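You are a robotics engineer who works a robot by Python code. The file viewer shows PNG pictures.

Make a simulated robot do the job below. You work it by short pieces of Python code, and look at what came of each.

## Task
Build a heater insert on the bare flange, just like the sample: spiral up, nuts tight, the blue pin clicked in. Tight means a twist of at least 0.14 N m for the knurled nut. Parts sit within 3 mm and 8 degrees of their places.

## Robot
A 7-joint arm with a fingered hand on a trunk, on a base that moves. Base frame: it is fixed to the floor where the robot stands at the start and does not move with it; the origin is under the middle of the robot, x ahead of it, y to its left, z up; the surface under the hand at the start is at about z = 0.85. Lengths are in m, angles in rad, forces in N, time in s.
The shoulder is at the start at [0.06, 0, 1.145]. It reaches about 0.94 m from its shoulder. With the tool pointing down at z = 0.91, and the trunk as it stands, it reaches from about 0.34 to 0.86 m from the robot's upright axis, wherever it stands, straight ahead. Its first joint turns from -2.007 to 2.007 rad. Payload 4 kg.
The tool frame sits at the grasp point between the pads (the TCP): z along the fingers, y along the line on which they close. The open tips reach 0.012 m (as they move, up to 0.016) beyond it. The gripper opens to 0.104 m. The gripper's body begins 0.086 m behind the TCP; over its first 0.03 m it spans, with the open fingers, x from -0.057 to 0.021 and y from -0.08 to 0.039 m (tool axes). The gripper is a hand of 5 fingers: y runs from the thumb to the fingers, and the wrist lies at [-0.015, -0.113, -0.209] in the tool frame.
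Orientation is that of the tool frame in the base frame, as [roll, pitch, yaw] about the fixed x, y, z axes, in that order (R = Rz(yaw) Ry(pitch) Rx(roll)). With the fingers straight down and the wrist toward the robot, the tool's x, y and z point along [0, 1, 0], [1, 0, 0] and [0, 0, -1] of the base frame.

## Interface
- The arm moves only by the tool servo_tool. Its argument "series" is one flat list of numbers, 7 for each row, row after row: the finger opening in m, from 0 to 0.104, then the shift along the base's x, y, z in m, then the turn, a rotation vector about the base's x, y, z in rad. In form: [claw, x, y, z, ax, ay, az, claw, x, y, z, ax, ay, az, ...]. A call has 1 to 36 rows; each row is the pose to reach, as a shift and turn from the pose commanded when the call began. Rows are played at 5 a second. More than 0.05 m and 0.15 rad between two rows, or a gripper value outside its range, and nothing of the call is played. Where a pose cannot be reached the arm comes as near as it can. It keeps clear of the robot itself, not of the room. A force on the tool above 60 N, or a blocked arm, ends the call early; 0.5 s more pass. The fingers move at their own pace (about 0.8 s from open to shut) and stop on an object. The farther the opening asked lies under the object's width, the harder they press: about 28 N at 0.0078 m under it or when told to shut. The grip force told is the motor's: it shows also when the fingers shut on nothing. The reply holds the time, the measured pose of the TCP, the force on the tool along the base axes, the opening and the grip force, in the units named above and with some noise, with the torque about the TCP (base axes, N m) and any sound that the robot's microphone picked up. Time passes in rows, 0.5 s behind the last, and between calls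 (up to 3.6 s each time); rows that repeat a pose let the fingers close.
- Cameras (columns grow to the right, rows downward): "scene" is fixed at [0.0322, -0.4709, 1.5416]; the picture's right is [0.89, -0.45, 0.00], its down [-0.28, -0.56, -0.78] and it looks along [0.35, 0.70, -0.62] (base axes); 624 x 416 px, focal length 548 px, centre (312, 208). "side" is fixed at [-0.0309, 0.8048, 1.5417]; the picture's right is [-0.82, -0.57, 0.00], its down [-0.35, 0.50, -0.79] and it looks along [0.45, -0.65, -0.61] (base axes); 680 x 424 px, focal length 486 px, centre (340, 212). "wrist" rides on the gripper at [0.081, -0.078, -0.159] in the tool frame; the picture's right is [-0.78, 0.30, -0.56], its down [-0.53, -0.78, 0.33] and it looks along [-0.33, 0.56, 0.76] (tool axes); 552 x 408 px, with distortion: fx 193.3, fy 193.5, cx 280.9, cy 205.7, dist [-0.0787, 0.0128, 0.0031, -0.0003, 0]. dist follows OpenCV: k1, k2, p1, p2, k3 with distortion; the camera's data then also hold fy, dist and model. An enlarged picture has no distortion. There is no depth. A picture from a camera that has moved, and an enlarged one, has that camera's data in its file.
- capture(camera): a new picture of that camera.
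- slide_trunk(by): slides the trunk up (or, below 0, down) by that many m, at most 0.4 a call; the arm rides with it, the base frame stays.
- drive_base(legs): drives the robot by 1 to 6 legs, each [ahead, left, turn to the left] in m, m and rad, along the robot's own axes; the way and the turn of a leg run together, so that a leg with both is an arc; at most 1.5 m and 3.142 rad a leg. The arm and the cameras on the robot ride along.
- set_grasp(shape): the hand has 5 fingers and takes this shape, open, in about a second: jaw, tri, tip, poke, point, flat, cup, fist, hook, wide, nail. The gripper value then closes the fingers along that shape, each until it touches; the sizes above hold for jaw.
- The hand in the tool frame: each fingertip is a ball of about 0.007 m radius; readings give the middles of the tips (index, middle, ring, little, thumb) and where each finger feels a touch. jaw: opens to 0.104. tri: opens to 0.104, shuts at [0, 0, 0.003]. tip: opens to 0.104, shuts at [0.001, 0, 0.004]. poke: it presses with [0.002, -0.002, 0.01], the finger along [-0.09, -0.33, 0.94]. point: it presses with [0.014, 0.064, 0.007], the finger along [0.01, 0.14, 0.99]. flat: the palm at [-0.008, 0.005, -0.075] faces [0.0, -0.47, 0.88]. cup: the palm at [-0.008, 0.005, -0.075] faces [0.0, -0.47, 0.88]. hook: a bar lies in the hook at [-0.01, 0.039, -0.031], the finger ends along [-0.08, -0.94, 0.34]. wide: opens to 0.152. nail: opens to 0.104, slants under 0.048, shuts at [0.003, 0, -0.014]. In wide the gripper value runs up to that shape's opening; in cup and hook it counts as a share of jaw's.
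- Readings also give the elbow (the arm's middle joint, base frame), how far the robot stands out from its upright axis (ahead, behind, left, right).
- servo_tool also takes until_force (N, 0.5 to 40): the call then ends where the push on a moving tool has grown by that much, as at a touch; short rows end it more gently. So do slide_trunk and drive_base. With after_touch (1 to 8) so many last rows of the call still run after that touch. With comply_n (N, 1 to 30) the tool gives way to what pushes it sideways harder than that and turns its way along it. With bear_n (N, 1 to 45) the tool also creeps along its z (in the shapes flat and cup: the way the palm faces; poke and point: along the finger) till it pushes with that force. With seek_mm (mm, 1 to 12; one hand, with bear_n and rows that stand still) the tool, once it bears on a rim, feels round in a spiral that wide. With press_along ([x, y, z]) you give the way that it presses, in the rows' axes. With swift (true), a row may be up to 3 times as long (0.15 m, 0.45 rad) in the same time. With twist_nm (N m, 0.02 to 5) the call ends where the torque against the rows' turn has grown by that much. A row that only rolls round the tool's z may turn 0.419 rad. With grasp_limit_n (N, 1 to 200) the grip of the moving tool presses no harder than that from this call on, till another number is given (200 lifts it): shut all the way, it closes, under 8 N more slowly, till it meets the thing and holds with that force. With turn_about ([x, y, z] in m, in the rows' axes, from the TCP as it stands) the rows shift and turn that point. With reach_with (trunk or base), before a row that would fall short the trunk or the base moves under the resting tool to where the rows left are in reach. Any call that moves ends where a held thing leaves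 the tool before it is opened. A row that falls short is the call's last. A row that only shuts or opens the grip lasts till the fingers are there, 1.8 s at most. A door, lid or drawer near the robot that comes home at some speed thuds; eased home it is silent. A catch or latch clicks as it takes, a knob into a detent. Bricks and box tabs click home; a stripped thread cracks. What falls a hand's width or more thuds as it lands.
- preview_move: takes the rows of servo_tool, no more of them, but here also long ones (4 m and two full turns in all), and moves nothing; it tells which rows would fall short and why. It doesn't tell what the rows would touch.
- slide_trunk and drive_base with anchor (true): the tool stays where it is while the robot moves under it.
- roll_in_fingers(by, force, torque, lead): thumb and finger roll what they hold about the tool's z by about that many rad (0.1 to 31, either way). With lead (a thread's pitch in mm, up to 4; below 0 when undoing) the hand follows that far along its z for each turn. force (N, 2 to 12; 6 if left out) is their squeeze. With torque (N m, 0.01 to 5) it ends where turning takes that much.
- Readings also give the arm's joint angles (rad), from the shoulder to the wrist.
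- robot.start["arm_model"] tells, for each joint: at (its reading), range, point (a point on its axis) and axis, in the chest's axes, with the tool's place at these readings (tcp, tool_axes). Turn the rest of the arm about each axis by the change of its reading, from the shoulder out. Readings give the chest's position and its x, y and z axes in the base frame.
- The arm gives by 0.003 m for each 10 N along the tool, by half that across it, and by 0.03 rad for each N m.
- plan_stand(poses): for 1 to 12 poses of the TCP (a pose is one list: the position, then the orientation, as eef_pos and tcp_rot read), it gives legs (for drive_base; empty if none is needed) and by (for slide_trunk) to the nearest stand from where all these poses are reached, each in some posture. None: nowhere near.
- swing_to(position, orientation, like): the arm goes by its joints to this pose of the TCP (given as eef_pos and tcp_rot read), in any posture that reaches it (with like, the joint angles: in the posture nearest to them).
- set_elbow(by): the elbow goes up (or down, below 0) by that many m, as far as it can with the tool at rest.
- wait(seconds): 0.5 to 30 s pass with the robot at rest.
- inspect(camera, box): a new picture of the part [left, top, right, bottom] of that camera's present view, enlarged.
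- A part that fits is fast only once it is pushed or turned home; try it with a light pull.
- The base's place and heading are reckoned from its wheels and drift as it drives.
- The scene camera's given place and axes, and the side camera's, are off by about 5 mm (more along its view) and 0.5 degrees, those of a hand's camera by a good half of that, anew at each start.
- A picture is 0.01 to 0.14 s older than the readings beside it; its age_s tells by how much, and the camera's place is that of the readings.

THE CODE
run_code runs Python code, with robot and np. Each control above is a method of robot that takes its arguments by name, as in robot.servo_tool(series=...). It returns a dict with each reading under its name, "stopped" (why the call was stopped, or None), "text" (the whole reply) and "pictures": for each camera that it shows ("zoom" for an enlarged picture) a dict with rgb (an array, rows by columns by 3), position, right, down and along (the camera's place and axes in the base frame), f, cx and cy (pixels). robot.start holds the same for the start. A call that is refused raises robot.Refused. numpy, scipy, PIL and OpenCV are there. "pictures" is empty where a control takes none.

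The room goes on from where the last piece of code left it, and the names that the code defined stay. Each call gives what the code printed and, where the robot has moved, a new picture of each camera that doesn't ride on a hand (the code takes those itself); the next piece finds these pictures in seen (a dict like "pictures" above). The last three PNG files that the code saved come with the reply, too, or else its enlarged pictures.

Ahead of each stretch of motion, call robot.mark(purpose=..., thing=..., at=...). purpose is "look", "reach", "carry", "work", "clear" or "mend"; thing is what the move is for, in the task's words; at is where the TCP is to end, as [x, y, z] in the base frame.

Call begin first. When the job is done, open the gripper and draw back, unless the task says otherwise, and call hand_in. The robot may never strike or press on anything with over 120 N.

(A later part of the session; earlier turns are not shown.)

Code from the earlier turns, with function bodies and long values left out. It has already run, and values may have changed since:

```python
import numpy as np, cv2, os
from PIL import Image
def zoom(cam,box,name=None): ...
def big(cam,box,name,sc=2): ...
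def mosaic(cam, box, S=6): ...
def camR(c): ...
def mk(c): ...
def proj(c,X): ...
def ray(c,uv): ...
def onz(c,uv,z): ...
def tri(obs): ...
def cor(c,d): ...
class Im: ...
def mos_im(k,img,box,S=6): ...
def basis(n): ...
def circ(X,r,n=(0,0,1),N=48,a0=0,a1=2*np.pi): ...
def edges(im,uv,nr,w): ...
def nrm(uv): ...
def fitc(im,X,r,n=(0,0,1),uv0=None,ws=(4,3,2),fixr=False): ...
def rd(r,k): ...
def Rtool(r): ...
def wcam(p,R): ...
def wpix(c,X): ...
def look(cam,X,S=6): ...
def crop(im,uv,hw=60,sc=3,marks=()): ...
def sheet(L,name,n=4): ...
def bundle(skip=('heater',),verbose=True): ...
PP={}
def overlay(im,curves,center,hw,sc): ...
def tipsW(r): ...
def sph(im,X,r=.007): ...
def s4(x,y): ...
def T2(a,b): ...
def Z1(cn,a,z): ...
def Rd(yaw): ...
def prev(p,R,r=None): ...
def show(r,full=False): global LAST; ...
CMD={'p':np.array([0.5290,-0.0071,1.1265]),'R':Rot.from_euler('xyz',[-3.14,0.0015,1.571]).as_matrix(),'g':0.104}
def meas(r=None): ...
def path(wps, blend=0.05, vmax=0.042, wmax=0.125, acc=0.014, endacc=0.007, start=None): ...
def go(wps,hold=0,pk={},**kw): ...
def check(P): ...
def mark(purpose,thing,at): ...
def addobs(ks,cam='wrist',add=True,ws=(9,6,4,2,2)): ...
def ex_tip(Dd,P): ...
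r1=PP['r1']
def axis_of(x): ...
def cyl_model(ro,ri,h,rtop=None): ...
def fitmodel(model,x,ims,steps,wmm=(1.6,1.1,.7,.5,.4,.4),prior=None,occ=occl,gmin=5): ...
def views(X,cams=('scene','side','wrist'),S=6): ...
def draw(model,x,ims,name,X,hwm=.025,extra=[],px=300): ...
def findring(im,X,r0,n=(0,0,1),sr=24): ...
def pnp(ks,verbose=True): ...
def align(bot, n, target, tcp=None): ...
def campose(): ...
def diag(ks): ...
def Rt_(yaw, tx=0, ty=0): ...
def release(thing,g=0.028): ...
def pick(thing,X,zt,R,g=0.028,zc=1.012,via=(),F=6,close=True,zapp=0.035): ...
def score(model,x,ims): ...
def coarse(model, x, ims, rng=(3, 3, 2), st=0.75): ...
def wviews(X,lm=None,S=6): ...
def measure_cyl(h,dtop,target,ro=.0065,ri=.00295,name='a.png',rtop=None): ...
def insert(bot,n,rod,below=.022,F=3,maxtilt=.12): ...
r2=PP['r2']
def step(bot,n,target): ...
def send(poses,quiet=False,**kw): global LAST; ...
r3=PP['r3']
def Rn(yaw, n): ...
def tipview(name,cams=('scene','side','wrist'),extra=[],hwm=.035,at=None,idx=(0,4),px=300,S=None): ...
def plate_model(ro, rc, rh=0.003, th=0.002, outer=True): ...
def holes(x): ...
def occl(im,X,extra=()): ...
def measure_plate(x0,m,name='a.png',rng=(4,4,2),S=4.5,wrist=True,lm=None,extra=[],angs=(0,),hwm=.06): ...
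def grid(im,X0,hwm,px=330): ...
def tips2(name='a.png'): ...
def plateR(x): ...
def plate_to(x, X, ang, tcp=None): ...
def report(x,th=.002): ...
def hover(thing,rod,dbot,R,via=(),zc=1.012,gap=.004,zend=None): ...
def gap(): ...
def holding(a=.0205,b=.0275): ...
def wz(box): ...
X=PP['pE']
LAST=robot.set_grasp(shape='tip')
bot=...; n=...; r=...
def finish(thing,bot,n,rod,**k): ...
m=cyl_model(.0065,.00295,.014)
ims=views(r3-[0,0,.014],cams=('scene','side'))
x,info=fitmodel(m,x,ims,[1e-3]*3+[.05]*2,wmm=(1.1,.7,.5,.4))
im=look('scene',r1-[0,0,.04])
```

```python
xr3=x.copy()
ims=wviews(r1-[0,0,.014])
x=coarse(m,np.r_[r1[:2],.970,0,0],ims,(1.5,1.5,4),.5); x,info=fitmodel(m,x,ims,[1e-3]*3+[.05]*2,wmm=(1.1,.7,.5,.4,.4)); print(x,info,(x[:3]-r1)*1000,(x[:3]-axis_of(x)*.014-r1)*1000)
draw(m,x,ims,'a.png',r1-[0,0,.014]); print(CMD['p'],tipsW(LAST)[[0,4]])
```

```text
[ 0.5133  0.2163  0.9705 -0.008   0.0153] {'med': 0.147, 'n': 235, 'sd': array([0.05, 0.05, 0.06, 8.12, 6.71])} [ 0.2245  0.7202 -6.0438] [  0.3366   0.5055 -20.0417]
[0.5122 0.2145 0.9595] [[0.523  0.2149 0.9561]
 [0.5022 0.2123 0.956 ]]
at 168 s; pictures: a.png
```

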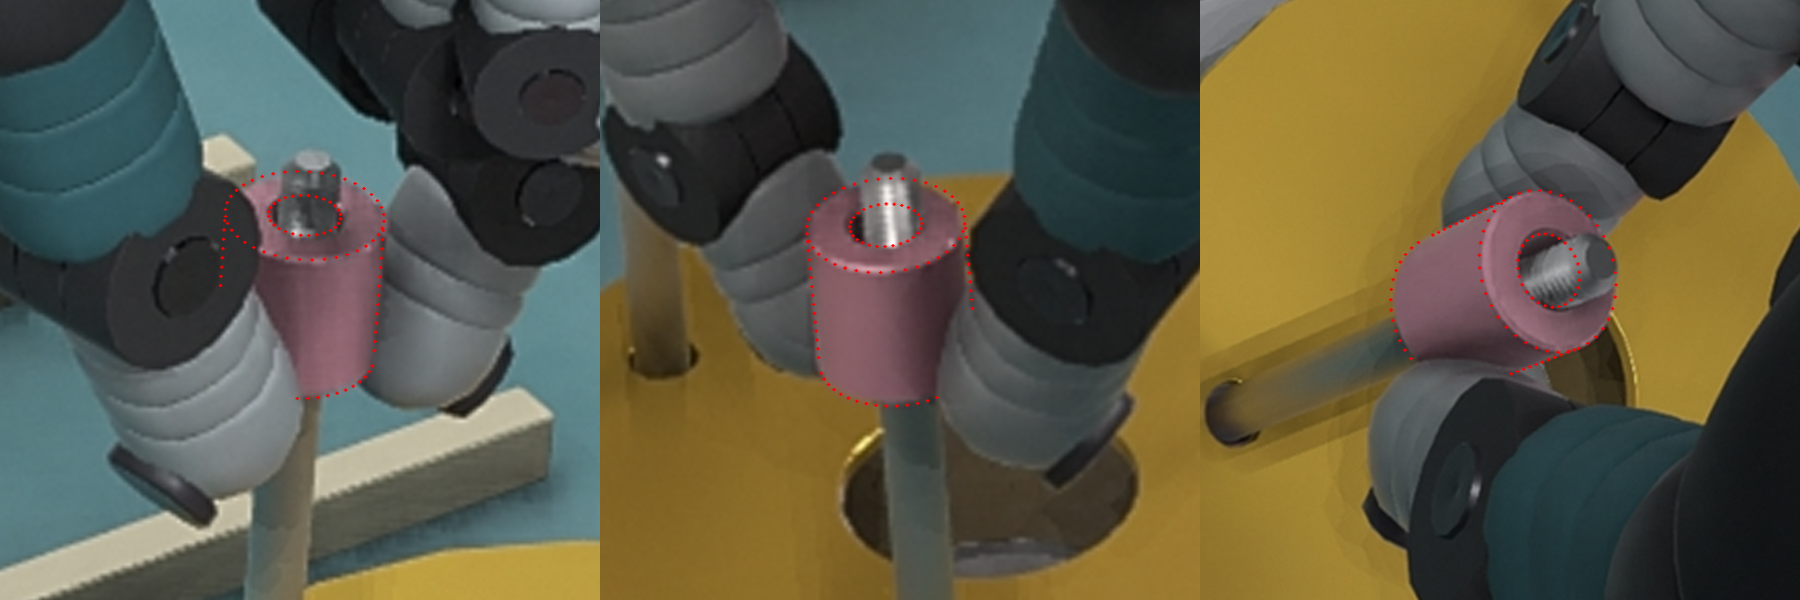

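```python
mark('mend','pink spacer',CMD['p']-[0,0,.006])
p0=CMD['p']+[0,-.0011,.0005]; R=CMD['R']
r=send([(p0,R,0),(p0,R,0),(p0-[0,0,.002],R,0),(p0-[0,0,.005],R,0)],until_force=5)
ims=wviews(r1-[0,0,.018])
x=coarse(m,np.r_[r1[:2],.968,0,0],ims,(1.5,1.5,5),.5); x,info=fitmodel(m,x,ims,[1e-3]*3+[.05]*2,wmm=(1.1,.7,.5,.4,.4)); print(x,info,(x[:3]-r1)*1000,(x[:3]-axis_of(x)*.014-r1)*1000)
draw(m,x,ims,'a.png',r1-[0,0,.018])
```

```text
time_s: 169.2 | eef_pos: [0.5137, 0.2131, 0.956] | tcp_rot: [3.1, -0.012, 1.572] | wrist_force: [-1.4, -3.2, 0.8] | wrist_torque: [0.0, 0.02, 0.01] | gripper_width: 0.0075 | grasp_force: 6.1 | fingertips: [[0.0006, 0.01, 0.0038], [-0.0084, -0.0025, -0.0577], [-0.0256, -0.0042, -0.0652], [-0.0365, -0.0045, -0.0701], [0.0002, -0.0102, 0.0024]] | touch: [[0.0032, 0.0062, 0.0003], -, -, -, [0.0019, -0.0063, -0.0003]] | joints allow a turn about the tool's z of: [2.967, -6.283]
[ 0.5133  0.2161  0.9704 -0.0368  0.0284] {'med': 0.128, 'n': 232, 'sd': array([0.05, 0.04, 0.05, 6.91, 5.97])} [ 0.2256  0.5712 -6.2021] [  0.7397   0.1743 -20.187 ]
at 169 s; pictures: scene, side, a.png
```

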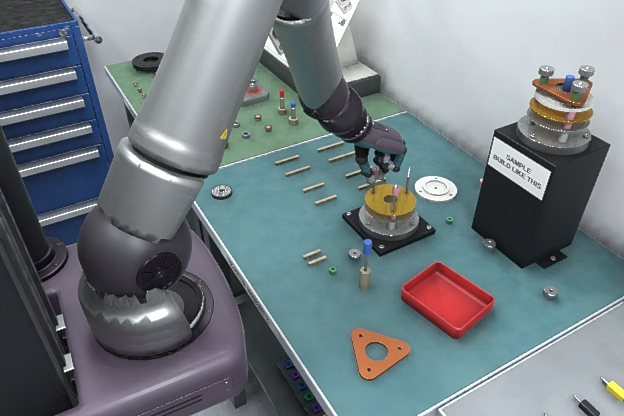

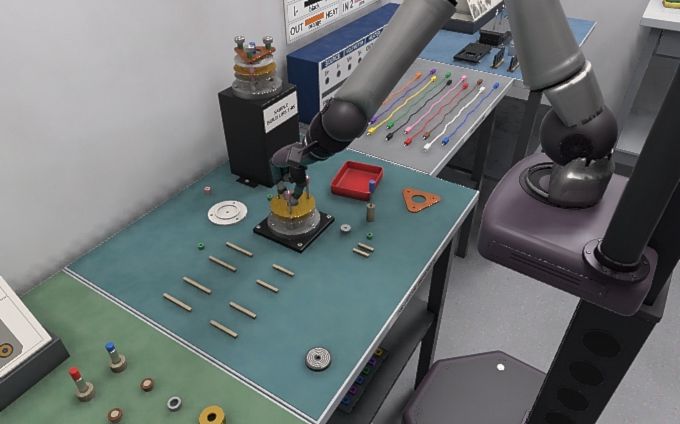

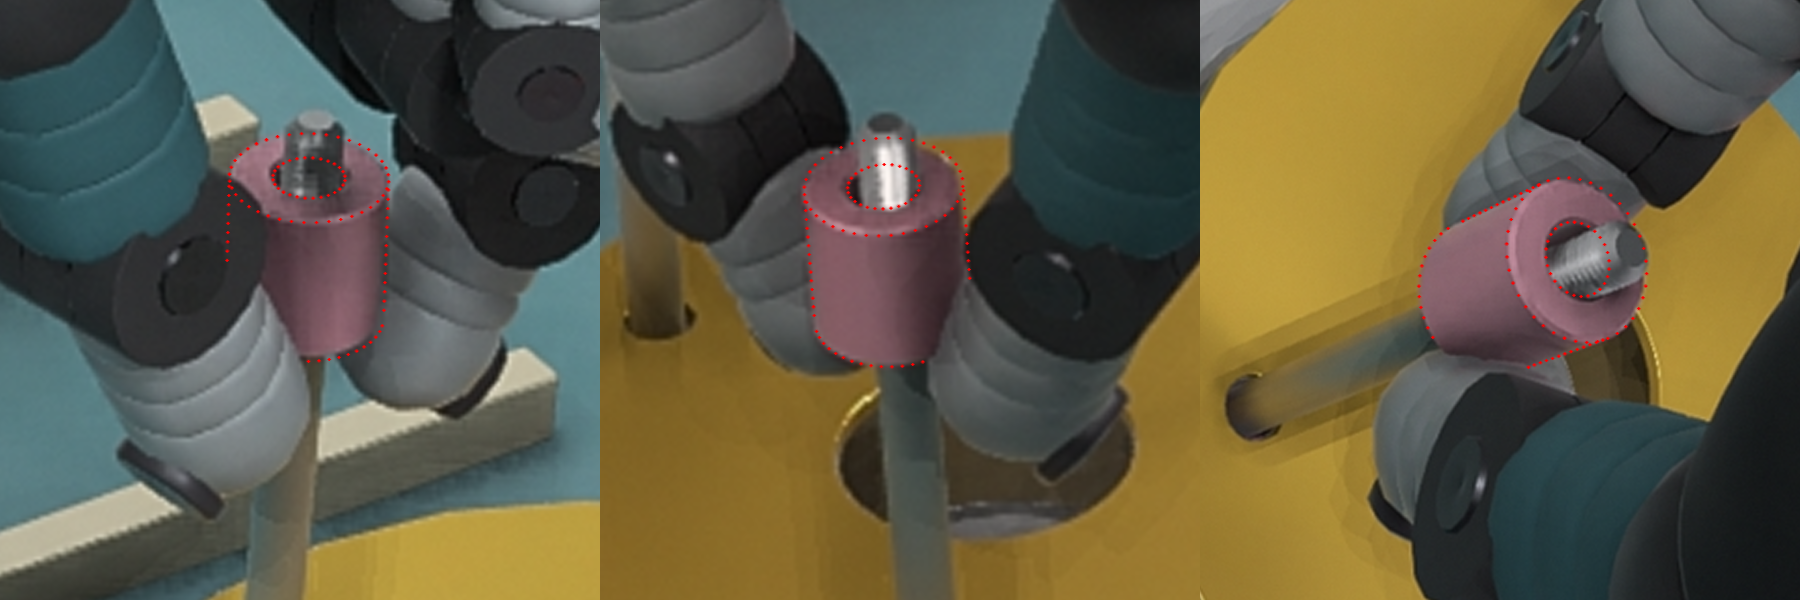

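```python
def meas_on_rod(rod,h,ztop,name='a.png',rng=(1.5,1.5,4),ro=.0065):
    m=cyl_model(ro,.00295,h); ims=wviews(np.r_[rod[:2],ztop-h/2])
    x=coarse(m,np.r_[rod[:2],ztop,0,0],ims,rng,.5); x,info=fitmodel(m,x,ims,[1e-3]*3+[.05]*2,wmm=(1.1,.7,.5,.4,.4))
    b=x[:3]-axis_of(x)*h; print('top',np.round((x[:3]-rod)*1000,2),'bottom',np.round((b-rod)*1000,2),info['med'],info['n'])
    draw(m,x,ims,name,np.r_[rod[:2],ztop-h/2],px=250); return b,axis_of(x)
p0=CMD['p'].copy(); p1=p0+[-.001,.0022,.0115]
r=send([(p0,R,.021),((p0+p1)/2,R,.021),(p1,R,.021),(p1,R,.021),(p1,R,0),(p1,R,0)],grasp_limit_n=6)
b,n=meas_on_rod(r1,.014,.9705)
```

```text
time_s: 172.4 | eef_pos: [0.5115, 0.2163, 0.9663] | tcp_rot: [3.099, -0.012, 1.57] | wrist_force: [2.6, 0.9, 0.1] | mean force: [0.68, 0.21, 0.13] | wrist_torque: [-0.01, -0.05, 0.02] | gripper_width: 0.0089 | grasp_force: 6.0 | fingertips: [[0.0008, 0.0107, 0.005], [-0.009, -0.0032, -0.0528], [-0.0249, -0.0072, -0.062], [-0.0364, -0.0072, -0.0686], [0.0002, -0.0125, 0.0012]] | touch: [[0.0005, 0.0054, 0.0045], -, -, -, [-0.0002, -0.0052, 0.0031]] | joints allow a turn about the tool's z of: [2.967, -6.283]
top [-1.09 -0.1  -6.07] bottom [ -0.56  -0.45 -20.06] 0.145 226
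at 172 s; pictures: scene, side, a.png
```

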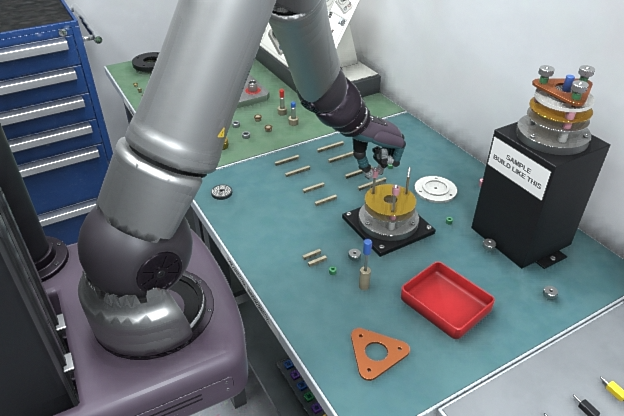

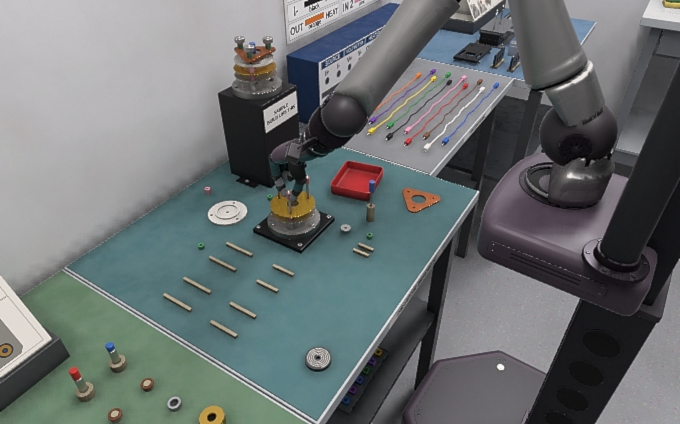

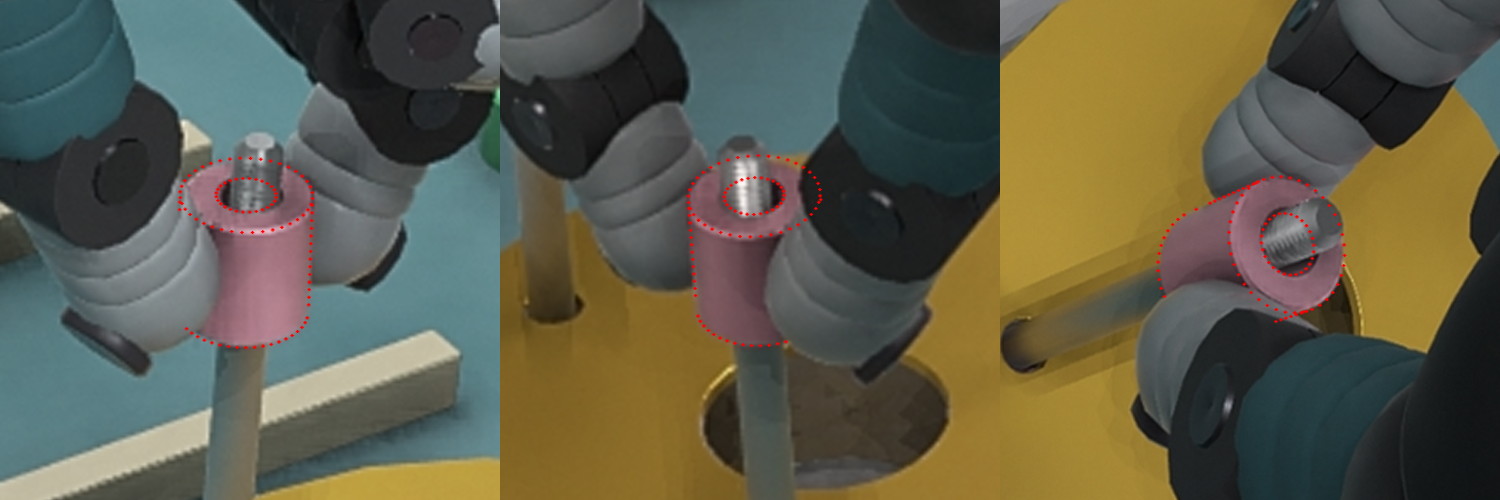

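```python
p0=CMD['p'].copy(); d=np.array([.0015,.0005,0])
r=send([(p0+d*.35-[0,0,.0005],R,0),(p0+d*.7-[0,0,.001],R,0),(p0+d-[0,0,.0015],R,0),(p0+d-[0,0,.003],R,0),(p0+d-[0,0,.006],R,0),(p0+d-[0,0,.010],R,0)],until_force=4.5)
b,n=meas_on_rod(r1,.014,.9705-(p0[2]-CMD['p'][2]),rng=(1,1,4))
```

```text
time_s: 174.0 | eef_pos: [0.5128, 0.2166, 0.9585] | tcp_rot: [3.099, -0.011, 1.572] | wrist_force: [0.8, -0.5, -0.3] | wrist_torque: [-0.03, 0.01, -0.02] | gripper_width: 0.009 | grasp_force: 6.0 | fingertips: [[0.0015, 0.0106, 0.0031], [-0.0075, -0.0018, -0.0594], [-0.0249, -0.0057, -0.0651], [-0.0366, -0.0052, -0.0703], [-0.0003, -0.0127, 0.0031]] | touch: [[0.0014, 0.0059, 0.0042], -, -, -, [0.0, -0.0066, 0.0033]] | joints allow a turn about the tool's z of: [2.967, -6.283]
top [  0.29   1.17 -15.9 ] bottom [  0.26   0.86 -29.9 ] 0.144 196
at 174 s; pictures: scene, side, a.png
```

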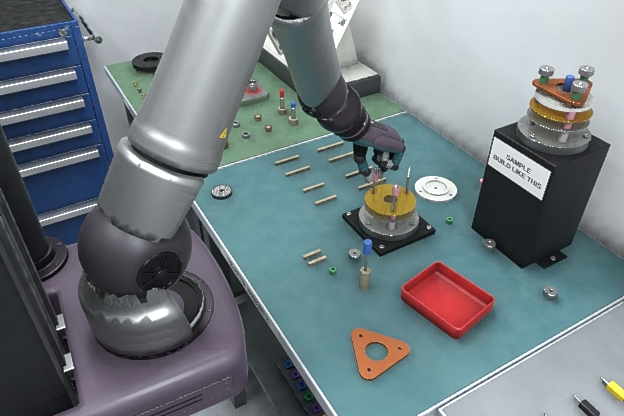

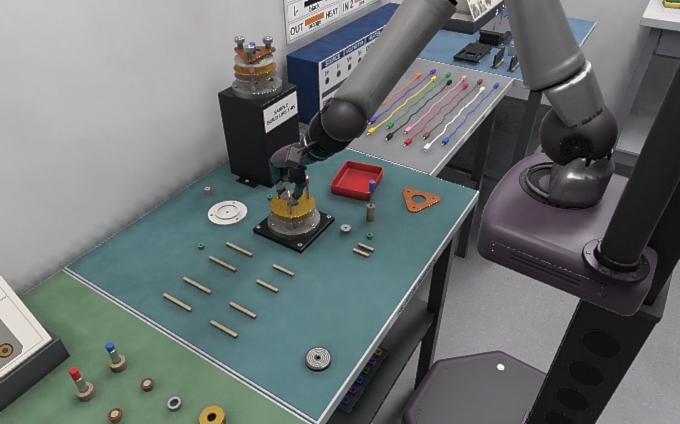

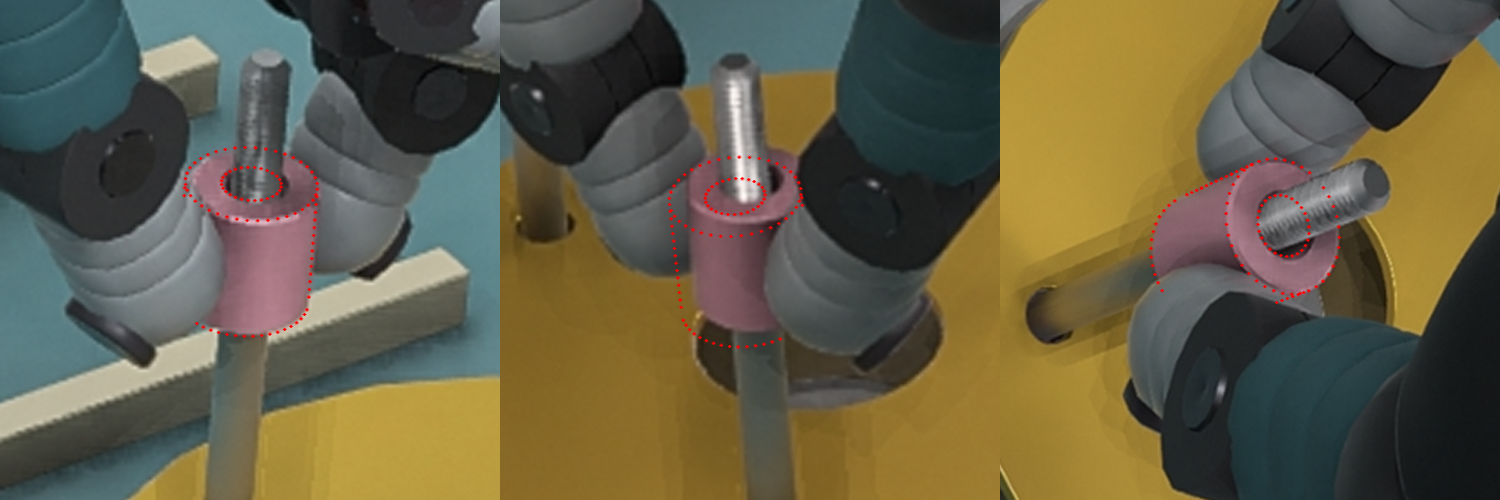

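```python
release('pink spacer',.026)
p0=CMD['p'].copy(); R=Rt_(0,-2); tg=np.r_[r3[:2]+[-.0005,.0002],.968]
P=path([([p0[0],p0[1],1.004],R,.026),([tg[0],tg[1],1.004],R,.026),(tg,R,.024)],blend=.012)
mark('mend','pink spacer',tg)
r=send(P+[(tg,R,.024),(tg,R,0),(tg,R,0)],grasp_limit_n=6)
b,n=meas_on_rod(r3,.014,.9705,rng=(1.5,1.5,2))
im=look('scene',r1-[0,0,.04]); Image.fromarray(im.rgb).save('b.png')
```

```text
time_s: 175.4 | eef_pos: [0.5124, 0.2164, 0.9583] | tcp_rot: [3.099, -0.011, 1.572] | wrist_force: [1.1, -0.5, -0.6] | mean force: [0.36, 0.41, 0.01] | wrist_torque: [-0.01, 0.0, 0.01] | gripper_width: 0.0283 | grasp_force: 0.1 | fingertips: [[-0.0007, 0.0209, 0.0034], [-0.0083, -0.0052, -0.0497], [-0.0255, -0.0076, -0.0561], [-0.038, -0.0081, -0.0641], [0.0001, -0.0209, 0.0033]] | joints allow a turn about the tool's z of: [2.967, -6.283]
time_s: 179.7 | eef_pos: [0.5179, 0.1549, 0.9688] | tcp_rot: [3.106, 0.0, 1.571] | wrist_force: [2.8, 0.4, -0.2] | mean force: [1.25, 0.01, -0.11] | wrist_torque: [0.0, 0.0, 0.0] | gripper_width: 0.0061 | grasp_force: 5.7 | fingertips: [[0.0026, 0.0049, 0.0035], [-0.0088, -0.0035, -0.058], [-0.0249, -0.0075, -0.0646], [-0.0359, -0.006, -0.0699], [0.001, -0.0111, 0.0012]] | touch: [[0.0008, -0.0003, 0.004], -, -, -, [-0.0013, -0.0032, 0.0017]] | joints allow a turn about the tool's z of: [3.316, -6.283]
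top [-2.73 -0.1  -2.95] bottom [ -2.13  -1.23 -16.89] 0.198 84
at 180 s; pictures: scene, side, a.png, b.png
```

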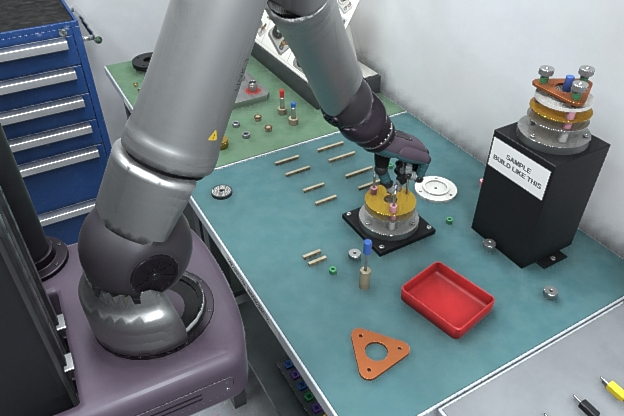

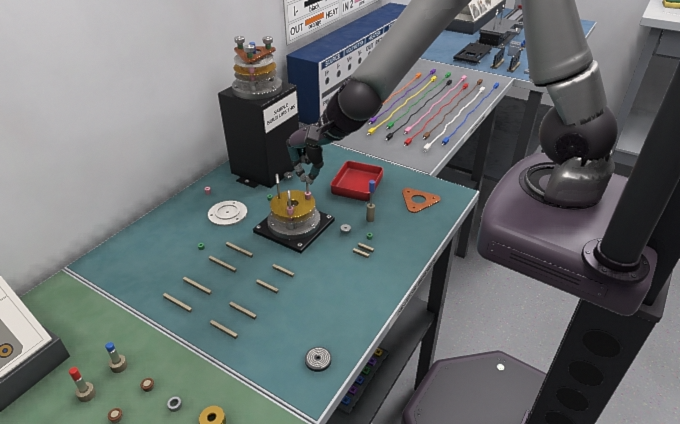

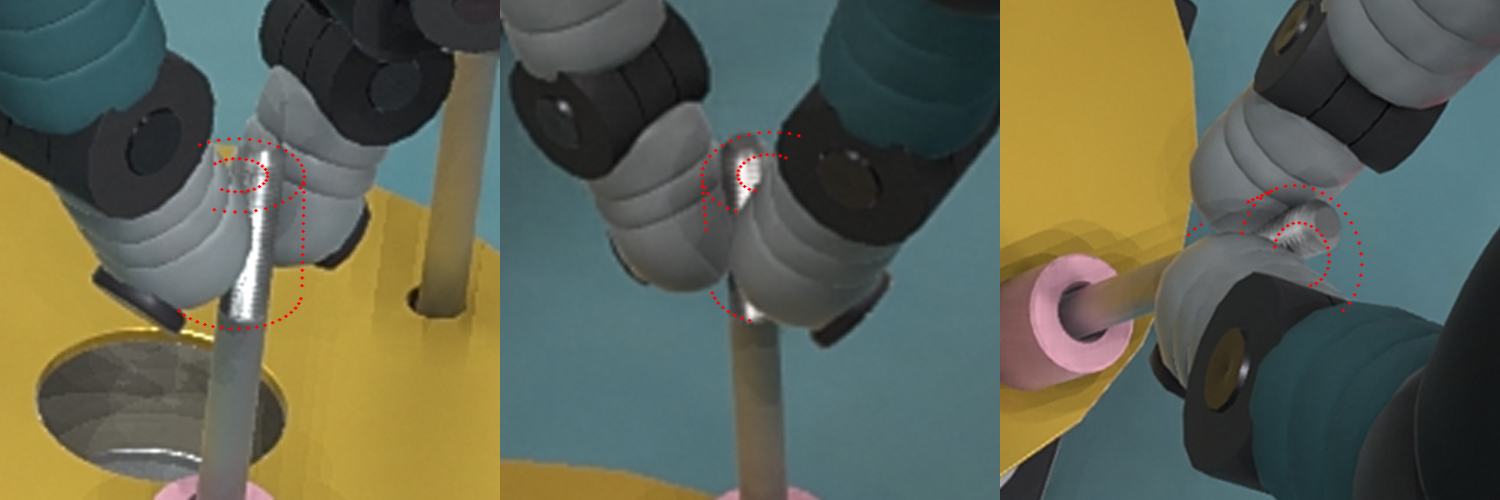

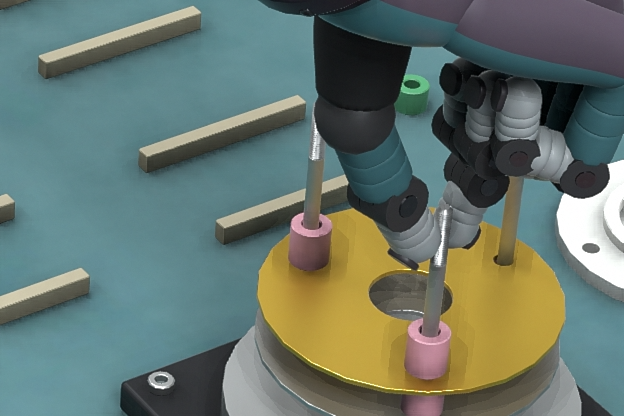

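```python
CMD['p']=CMD['p']+[.0007,.0004,.0007]
release('pink spacer',.026)
LM=['gB','c0','nA','gC','gA','c1','c2','c3','o1','o2','nC','o3']
r=pick('pink spacer',PP['pF'],0.8632,Rt_(-8,-3),via=[([0.60,0.205,1.008],Rt_(-5,-2),None),([0.75,0.212,0.985],Rt_(-8,-3),None)],zc=1.008,g=.026)
if r:
    print(meas()[0]-CMD['p']); tipview('b.png',hwm=.03,px=250)
    if holding():
        r=hover('pink spacer',r2,.013,Rt_(0,-2),via=[([0.70,0.215,1.005],Rt_(-6,-2),0)],gap=.005)
        print(meas()[0]-CMD['p'])
        bot,n=measure_cyl(.014,.001,r2)
```

```text
time_s: 181.1 | eef_pos: [0.5163, 0.1548, 0.9691] | tcp_rot: [3.107, 0.002, 1.57] | wrist_force: [0.5, 0.5, -0.2] | mean force: [0.78, -0.03, -0.22] | wrist_torque: [0.02, 0.01, 0.03] | gripper_width: 0.026 | grasp_force: 0.0 | fingertips: [[-0.0006, 0.0206, 0.0045], [-0.0087, -0.0034, -0.0476], [-0.0251, -0.0074, -0.0561], [-0.0359, -0.0086, -0.0622], [0.0001, -0.0209, 0.0026]] | joints allow a turn about the tool's z of: [3.316, -6.283]
time_s: 186.8 | eef_pos: [0.782, 0.2043, 0.8642] | tcp_rot: [3.092, -0.001, 1.433] | wrist_force: [0.0, -0.7, -0.9] | mean force: [-0.02, -0.02, -0.04] | wrist_torque: [0.03, 0.01, 0.0] | gripper_width: 0.0055 | grasp_force: 6.3 | fingertips: [[0.0003, 0.0111, 0.0049], [-0.0083, -0.0019, -0.058], [-0.0256, -0.0046, -0.0649], [-0.0366, -0.007, -0.0698], [0.0006, -0.0113, 0.003]] | touch: [[-0.0002, 0.0058, 0.0045], -, -, -, [0.0, -0.0063, 0.0033]] | joints allow a turn about the tool's z of: [0.698, -1.222]
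[-0.0026 -0.0008  0.001 ]
time_s: 189.8 | eef_pos: [0.5679, 0.1887, 0.9938] | tcp_rot: [3.113, 0.005, 1.571] | wrist_force: [0.0, 0.4, 0.3] | wrist_torque: [-0.01, -0.03, 0.02] | gripper_width: 0.0026 | grasp_force: 5.9 | fingertips: [[0.0003, 0.0111, 0.0049], [-0.0073, -0.0024, -0.0592], [-0.0246, -0.0041, -0.0655], [-0.0374, -0.005, -0.0704], [0.0023, -0.011, 0.0043]] | touch: [[0.0017, 0.0058, 0.0043], -, -, -, [0.001, -0.0062, 0.0042]] | joints allow a turn about the tool's z of: [2.618, -3.665]
[-0.0001  0.0009 -0.0008]
bottom-target mm [0.07 3.42 4.4 ] tilt deg [ 0.4 -0.1] {'med': 0.1, 'n': 225, 'sd': array([0.05, 0.04, 0.05, 7.67, 6.14])}
at 190 s; pictures: scene, side, b.png, a.png
```

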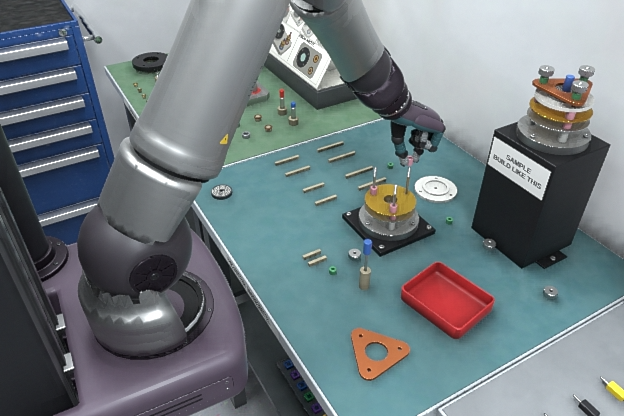

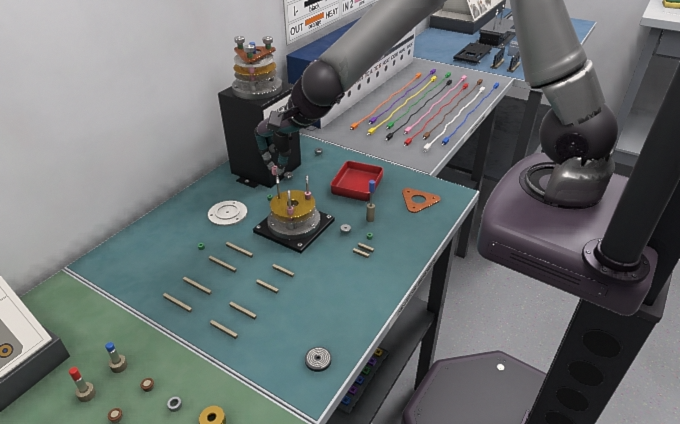

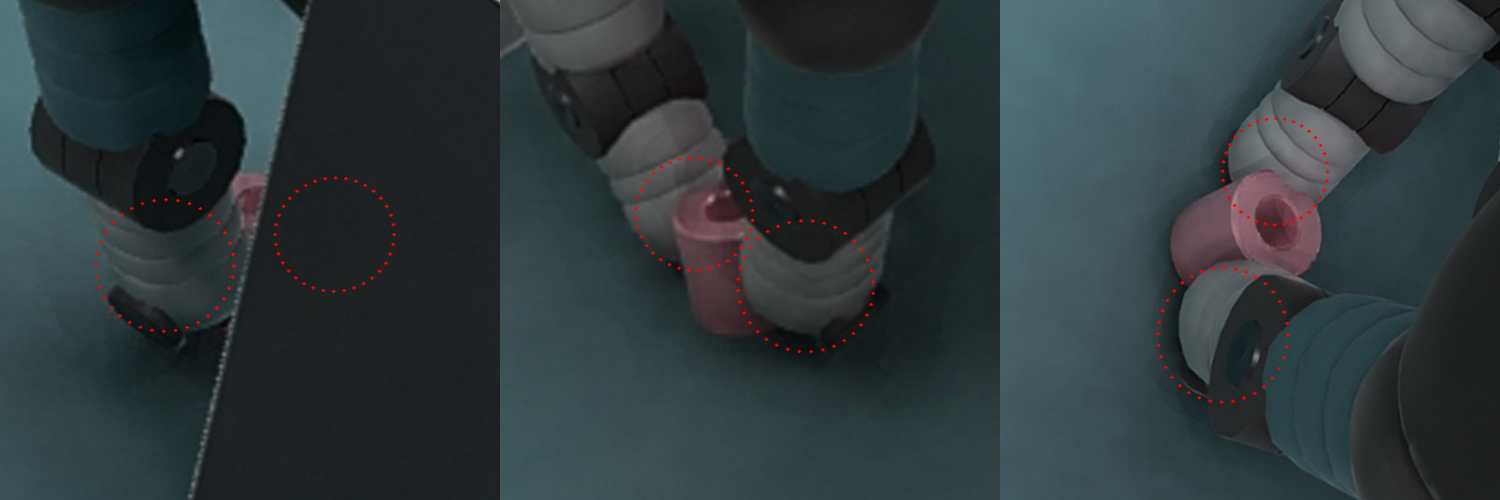

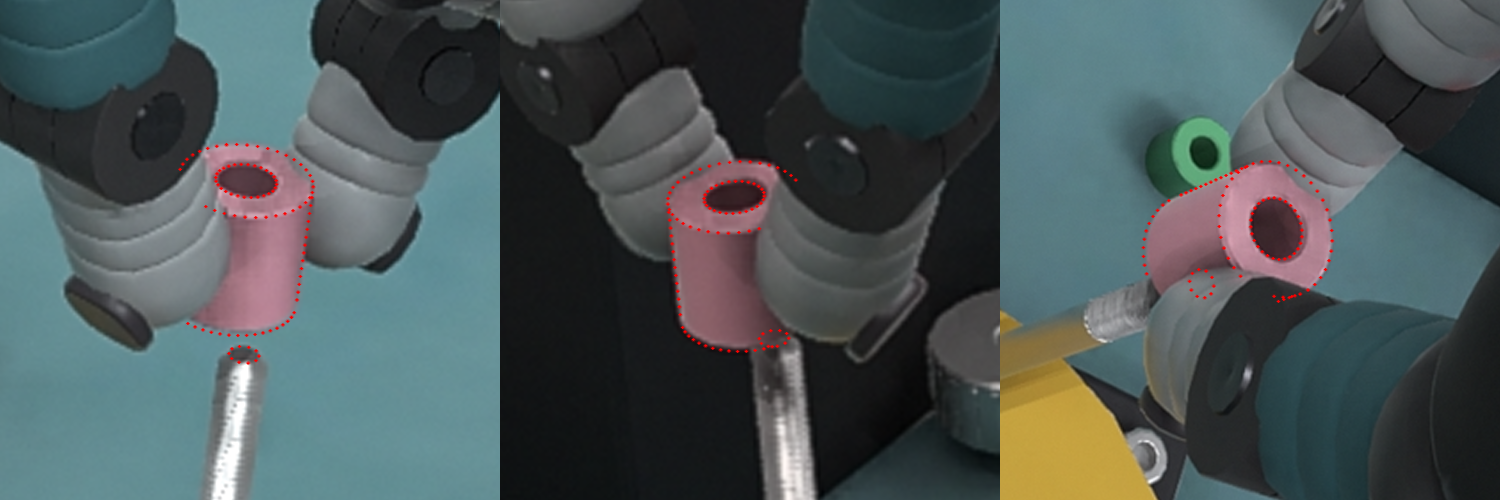

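```python
def thread(bot,n,rod,depth=.0165,F=4):
    pa,Ra=align(bot,n,np.r_[rod[:2],min(bot[2],rod[2]+.002)])
    tot=min(bot[2],rod[2]+.002)-(rod[2]-depth)
    P=[(pa,Ra,0)]*2+[(pa-[0,0,dz],Ra,0) for dz in np.r_[.003,np.linspace(.007,tot,int(np.ceil((tot-.007)/.005))+1)]]
    return send(P,until_force=F)
def pass_ledge(b,rod,depth=.033,F=4.5,k=1.3):
    p0=CMD['p'].copy(); R=CMD['R']; d=np.r_[-(b-rod)[:2]*k,0]; tot=b[2]-(rod[2]-depth)
    return send([(p0+d*min(1,.5+i*.5)-[0,0,dz],R,0) for i,dz in enumerate(np.r_[.001,.003,np.linspace(.006,tot,int(np.ceil((tot-.006)/.005))+1)])],until_force=F)
r=thread(bot,n,r2)
b,n=meas_on_rod(r2,.014,r2[2]-.0165+.014,rng=(1.5,1.5,3))
```

```text
time_s: 191.6 | eef_pos: [0.5663, 0.1837, 0.9754] | tcp_rot: [3.103, 0.003, 1.572] | wrist_force: [0.8, 2.0, 1.2] | wrist_torque: [-0.02, 0.0, -0.01] | gripper_width: 0.0026 | grasp_force: 6.0 | fingertips: [[0.0003, 0.0111, 0.0049], [-0.0073, -0.0024, -0.0592], [-0.0246, -0.0041, -0.0655], [-0.0374, -0.005, -0.0704], [0.001, -0.0109, 0.0038]] | touch: [[0.001, 0.0077, 0.0043], -, -, -, [0.0002, -0.006, 0.0046]] | joints allow a turn about the tool's z of: [2.793, -0.349]
top [-0.12 -0.56 -0.43] bottom [  0.25  -0.81 -14.42] 0.119 222
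at 192 s; pictures: scene, side, a.png
```

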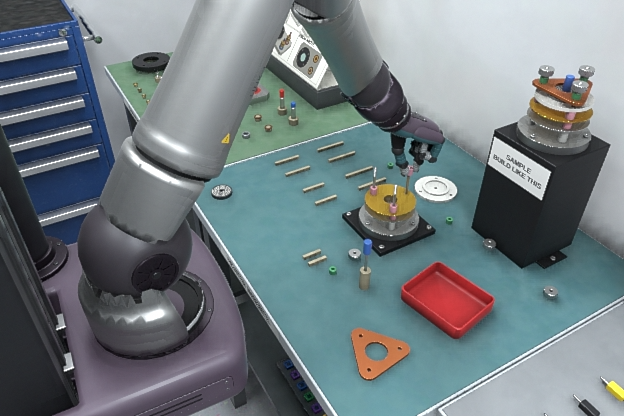

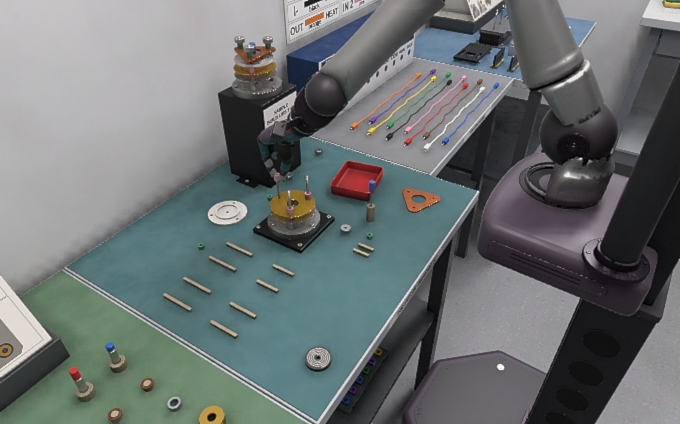

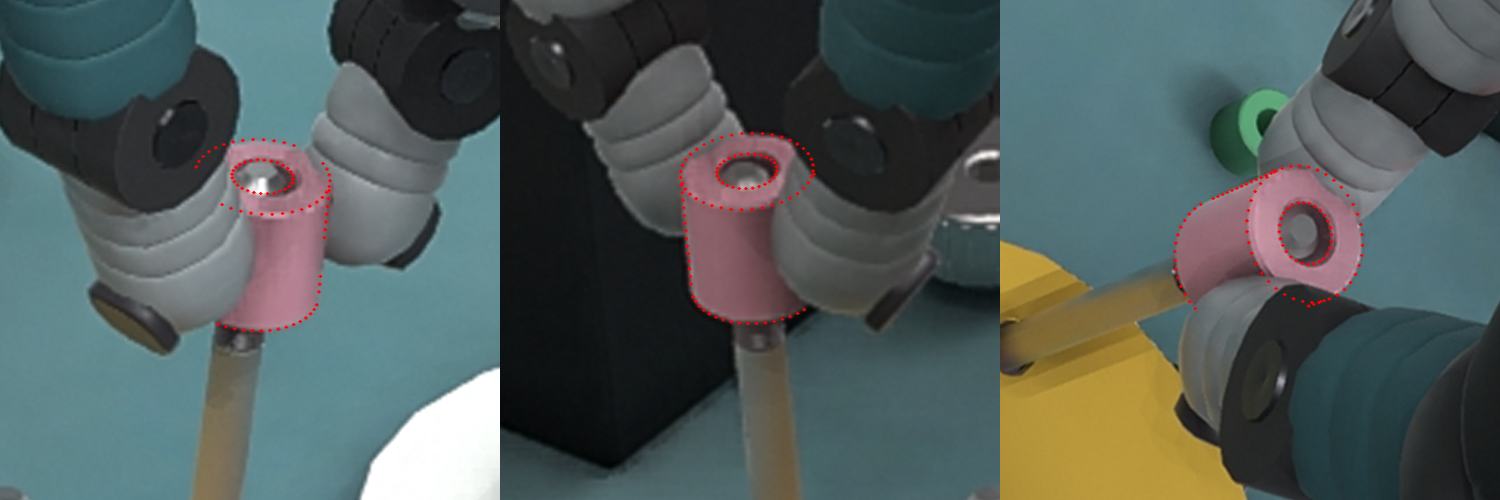

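```python
r=pass_ledge(b,r2,k=1.5)
if not r['stopped']:
    release('pink spacer')
else:
    b,n=meas_on_rod(r2,.014,.9705,rng=(1.5,1.5,4))
im=look('scene',r1-[0,0,.04]); Image.fromarray(im.rgb).save('b.png')
CX=PP['c0'].copy(); CA=np.arctan2(*(PP['c1']-CX)[1::-1]); print(CX,np.degrees(CA))
L=[]
for cn in('scene','side','wrist'):
    im=look(cn,CX,S=6 if cn!='wrist' else 4); 
    for r_,dz in ((.0205,.004),(.025,.004)):
        try:
            u,rr,e=fitc(im,CX+[0,0,dz],r_,ws=(6,4,2,2)); print(cn,r_,np.round(u-proj(im.c,CX+[0,0,dz]),1),rr,e, 'px per mm up',np.round(proj(im.c,CX+[0,0,.001])-proj(im.c,CX),2))
        except Exception as ex: print(ex)
    hw=im.c['f']*.05/np.linalg.norm(im.c['p']-CX); L.append(overlay(im,[circ(CX+[0,0,.004],.0205),circ(CX+[0,0,.004],.025)],CX,hw,300/hw))
sheet(L,'c.png',3)
```

```text
time_s: 193.2 | eef_pos: [0.5676, 0.1842, 0.9572] | tcp_rot: [3.103, 0.002, 1.571] | wrist_force: [1.5, 0.6, 0.3] | wrist_torque: [0.0, 0.0, -0.04] | gripper_width: 0.0027 | grasp_force: 5.6 | fingertips: [[0.0003, 0.0111, 0.0049], [-0.0073, -0.0024, -0.0592], [-0.0246, -0.0041, -0.0655], [-0.0374, -0.005, -0.0704], [0.0004, -0.0109, 0.0043]] | touch: [[0.0003, 0.0075, 0.0052], -, -, -, [-0.0004, -0.005, 0.0039]] | joints allow a turn about the tool's z of: [2.793, -6.283]
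time_s: 194.8 | eef_pos: [0.5665, 0.1845, 0.9555] | tcp_rot: [3.103, 0.003, 1.572] | wrist_force: [0.7, 0.4, -0.2] | mean force: [0.13, 0.46, -0.04] | wrist_torque: [0.01, -0.02, -0.01] | gripper_width: 0.0252 | grasp_force: 0.0 | fingertips: [[0.0006, 0.0213, 0.0038], [-0.0088, -0.0044, -0.0473], [-0.025, -0.0072, -0.0547], [-0.0364, -0.0078, -0.0626], [0.0001, -0.0226, 0.0034]] | joints allow a turn about the tool's z of: [2.793, -6.283]
[0.6861 0.2367 0.8566] 51.68419326868776
scene 0.0205 [ 0.1 -0.2] 0.022613180892097903 0.22057725734346562 px per mm up [ 0.4 -2.3]
scene 0.025 [-0.8  4.5] 0.025240829475204573 0.6590691306119602 px per mm up [ 0.4 -2.3]
side 0.0205 [-0.  -0.3] 0.022550859873732253 0.20492025650905954 px per mm up [-0.39 -2.08]
side 0.025 [-1.8  4.5] 0.025395906096064867 0.8782153662308069 px per mm up [-0.39 -2.08]
wrist 0.0205 [ 2.  -0.7] 0.02260006285675736 0.1651285119260244 px per mm up [ 0.98 -1.09]
wrist 0.025 [-2.5  2.2] 0.02538785159046567 0.639694255092121 px per mm up [ 0.98 -1.09]
at 195 s; pictures: scene, side, b.png, c.png
```

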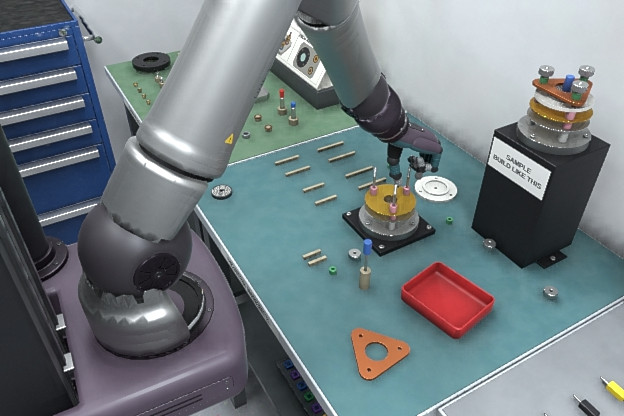

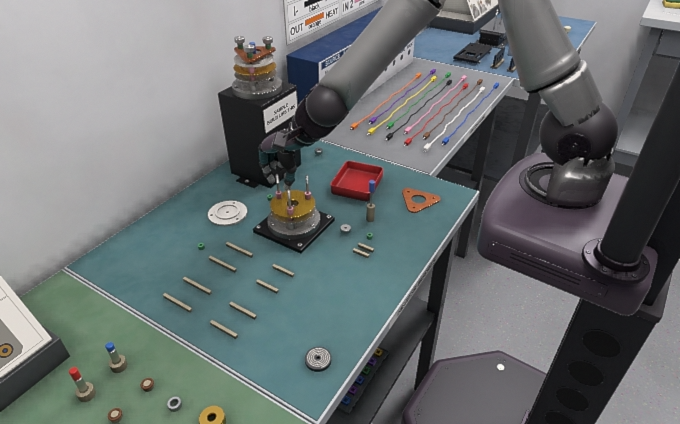

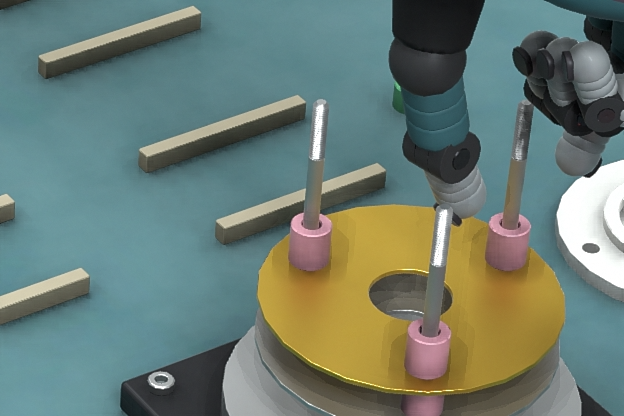

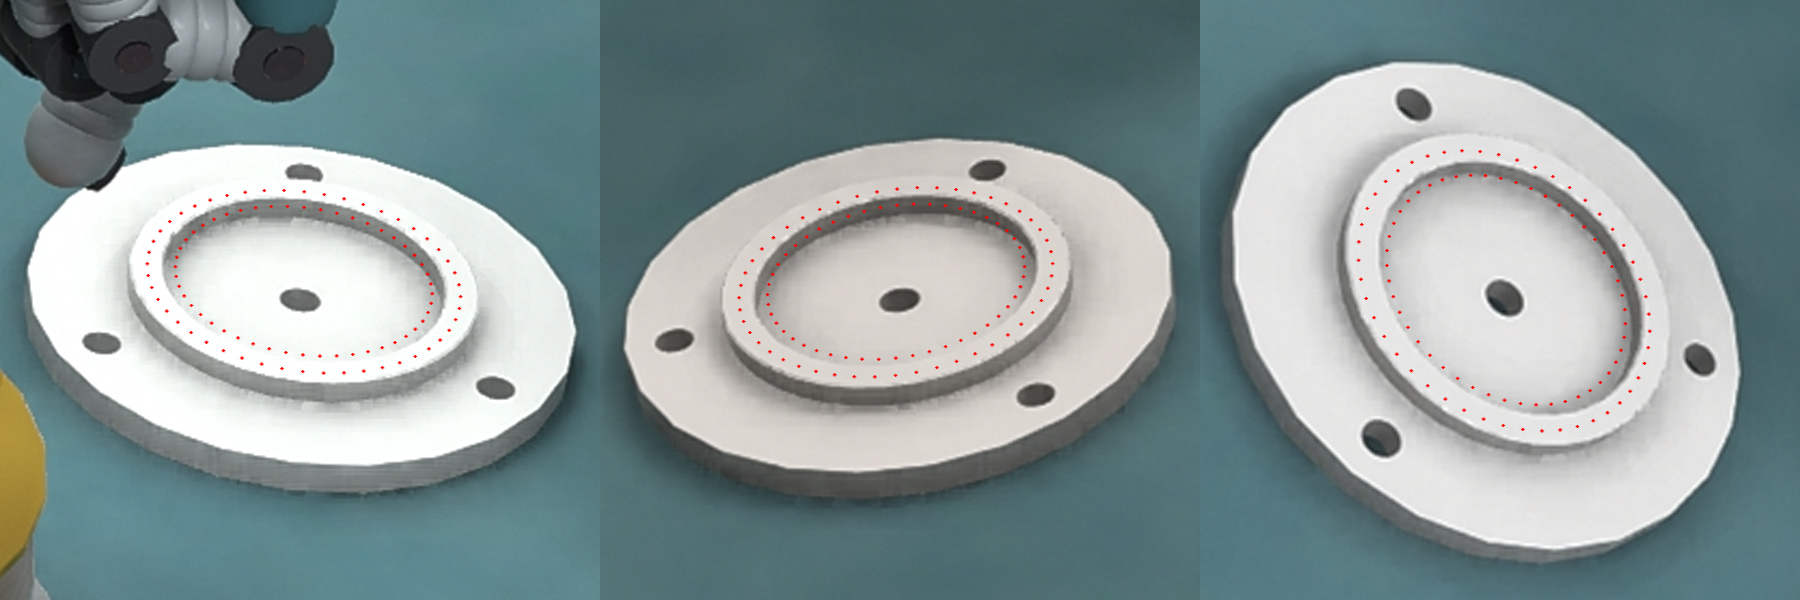

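```python
yaw=10.; R=Rt_(yaw,8); u=Rt_(yaw)[:,1]
mid=np.r_[CX[:2],.8545]+u*.0333        # middle between the two nail edges
tg=mid+R[:,2]*.0066-R[:,0]*.001-R[:,1]*.0005; print(tg)
p0=CMD['p']
P=path([([p0[0],p0[1],1.01],None,.028),([.66,.225,1.01],R,.08),(tg+[0,0,.09],R,.104),(tg+[0,0,.055],R,.104)],blend=[.015,.05,.04])
t=check(P); print(t)
if 'every' in t:
    mark('reach','white carrier',tg); send(P,quiet=True); LAST=robot.set_grasp(shape='nail'); CMD['g']=.104
    p0=CMD['p'].copy(); p1=tg+[0,0,.008]
    r=send([(p0+(p1-p0)*t,R,g) for t,g in((.1,.075),(.3,.05),(.55,.033),(.78,.033),(.93,.033),(1,.033),(1,.033))])
    print(meas()[0]-CMD['p'])
    tipview('a.png',hwm=.05,px=330,extra=[circ(mid+[0,0,.0056],.0005,N=6)])
```

```text
[0.7177 0.2412 0.848 ]
every row is in reach
time_s: 200.5 | eef_pos: [0.7172, 0.2398, 0.8567] | tcp_rot: [-2.997, 0.004, 1.749] | wrist_force: [-0.4, 0.4, -1.0] | wrist_torque: [0.0, -0.04, 0.01] | gripper_width: 0.0331 | grasp_force: 0.0 | fingertips: [[0.0023, 0.0244, -0.014], [-0.0088, -0.0044, -0.0473], [-0.025, -0.0072, -0.0547], [-0.0355, -0.0087, -0.0616], [0.0018, -0.0242, -0.0151]] | joints allow a turn about the tool's z of: [1.047, -1.222]
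[-0.0005 -0.0014  0.0007]
at 201 s; pictures: scene, side, a.png
```

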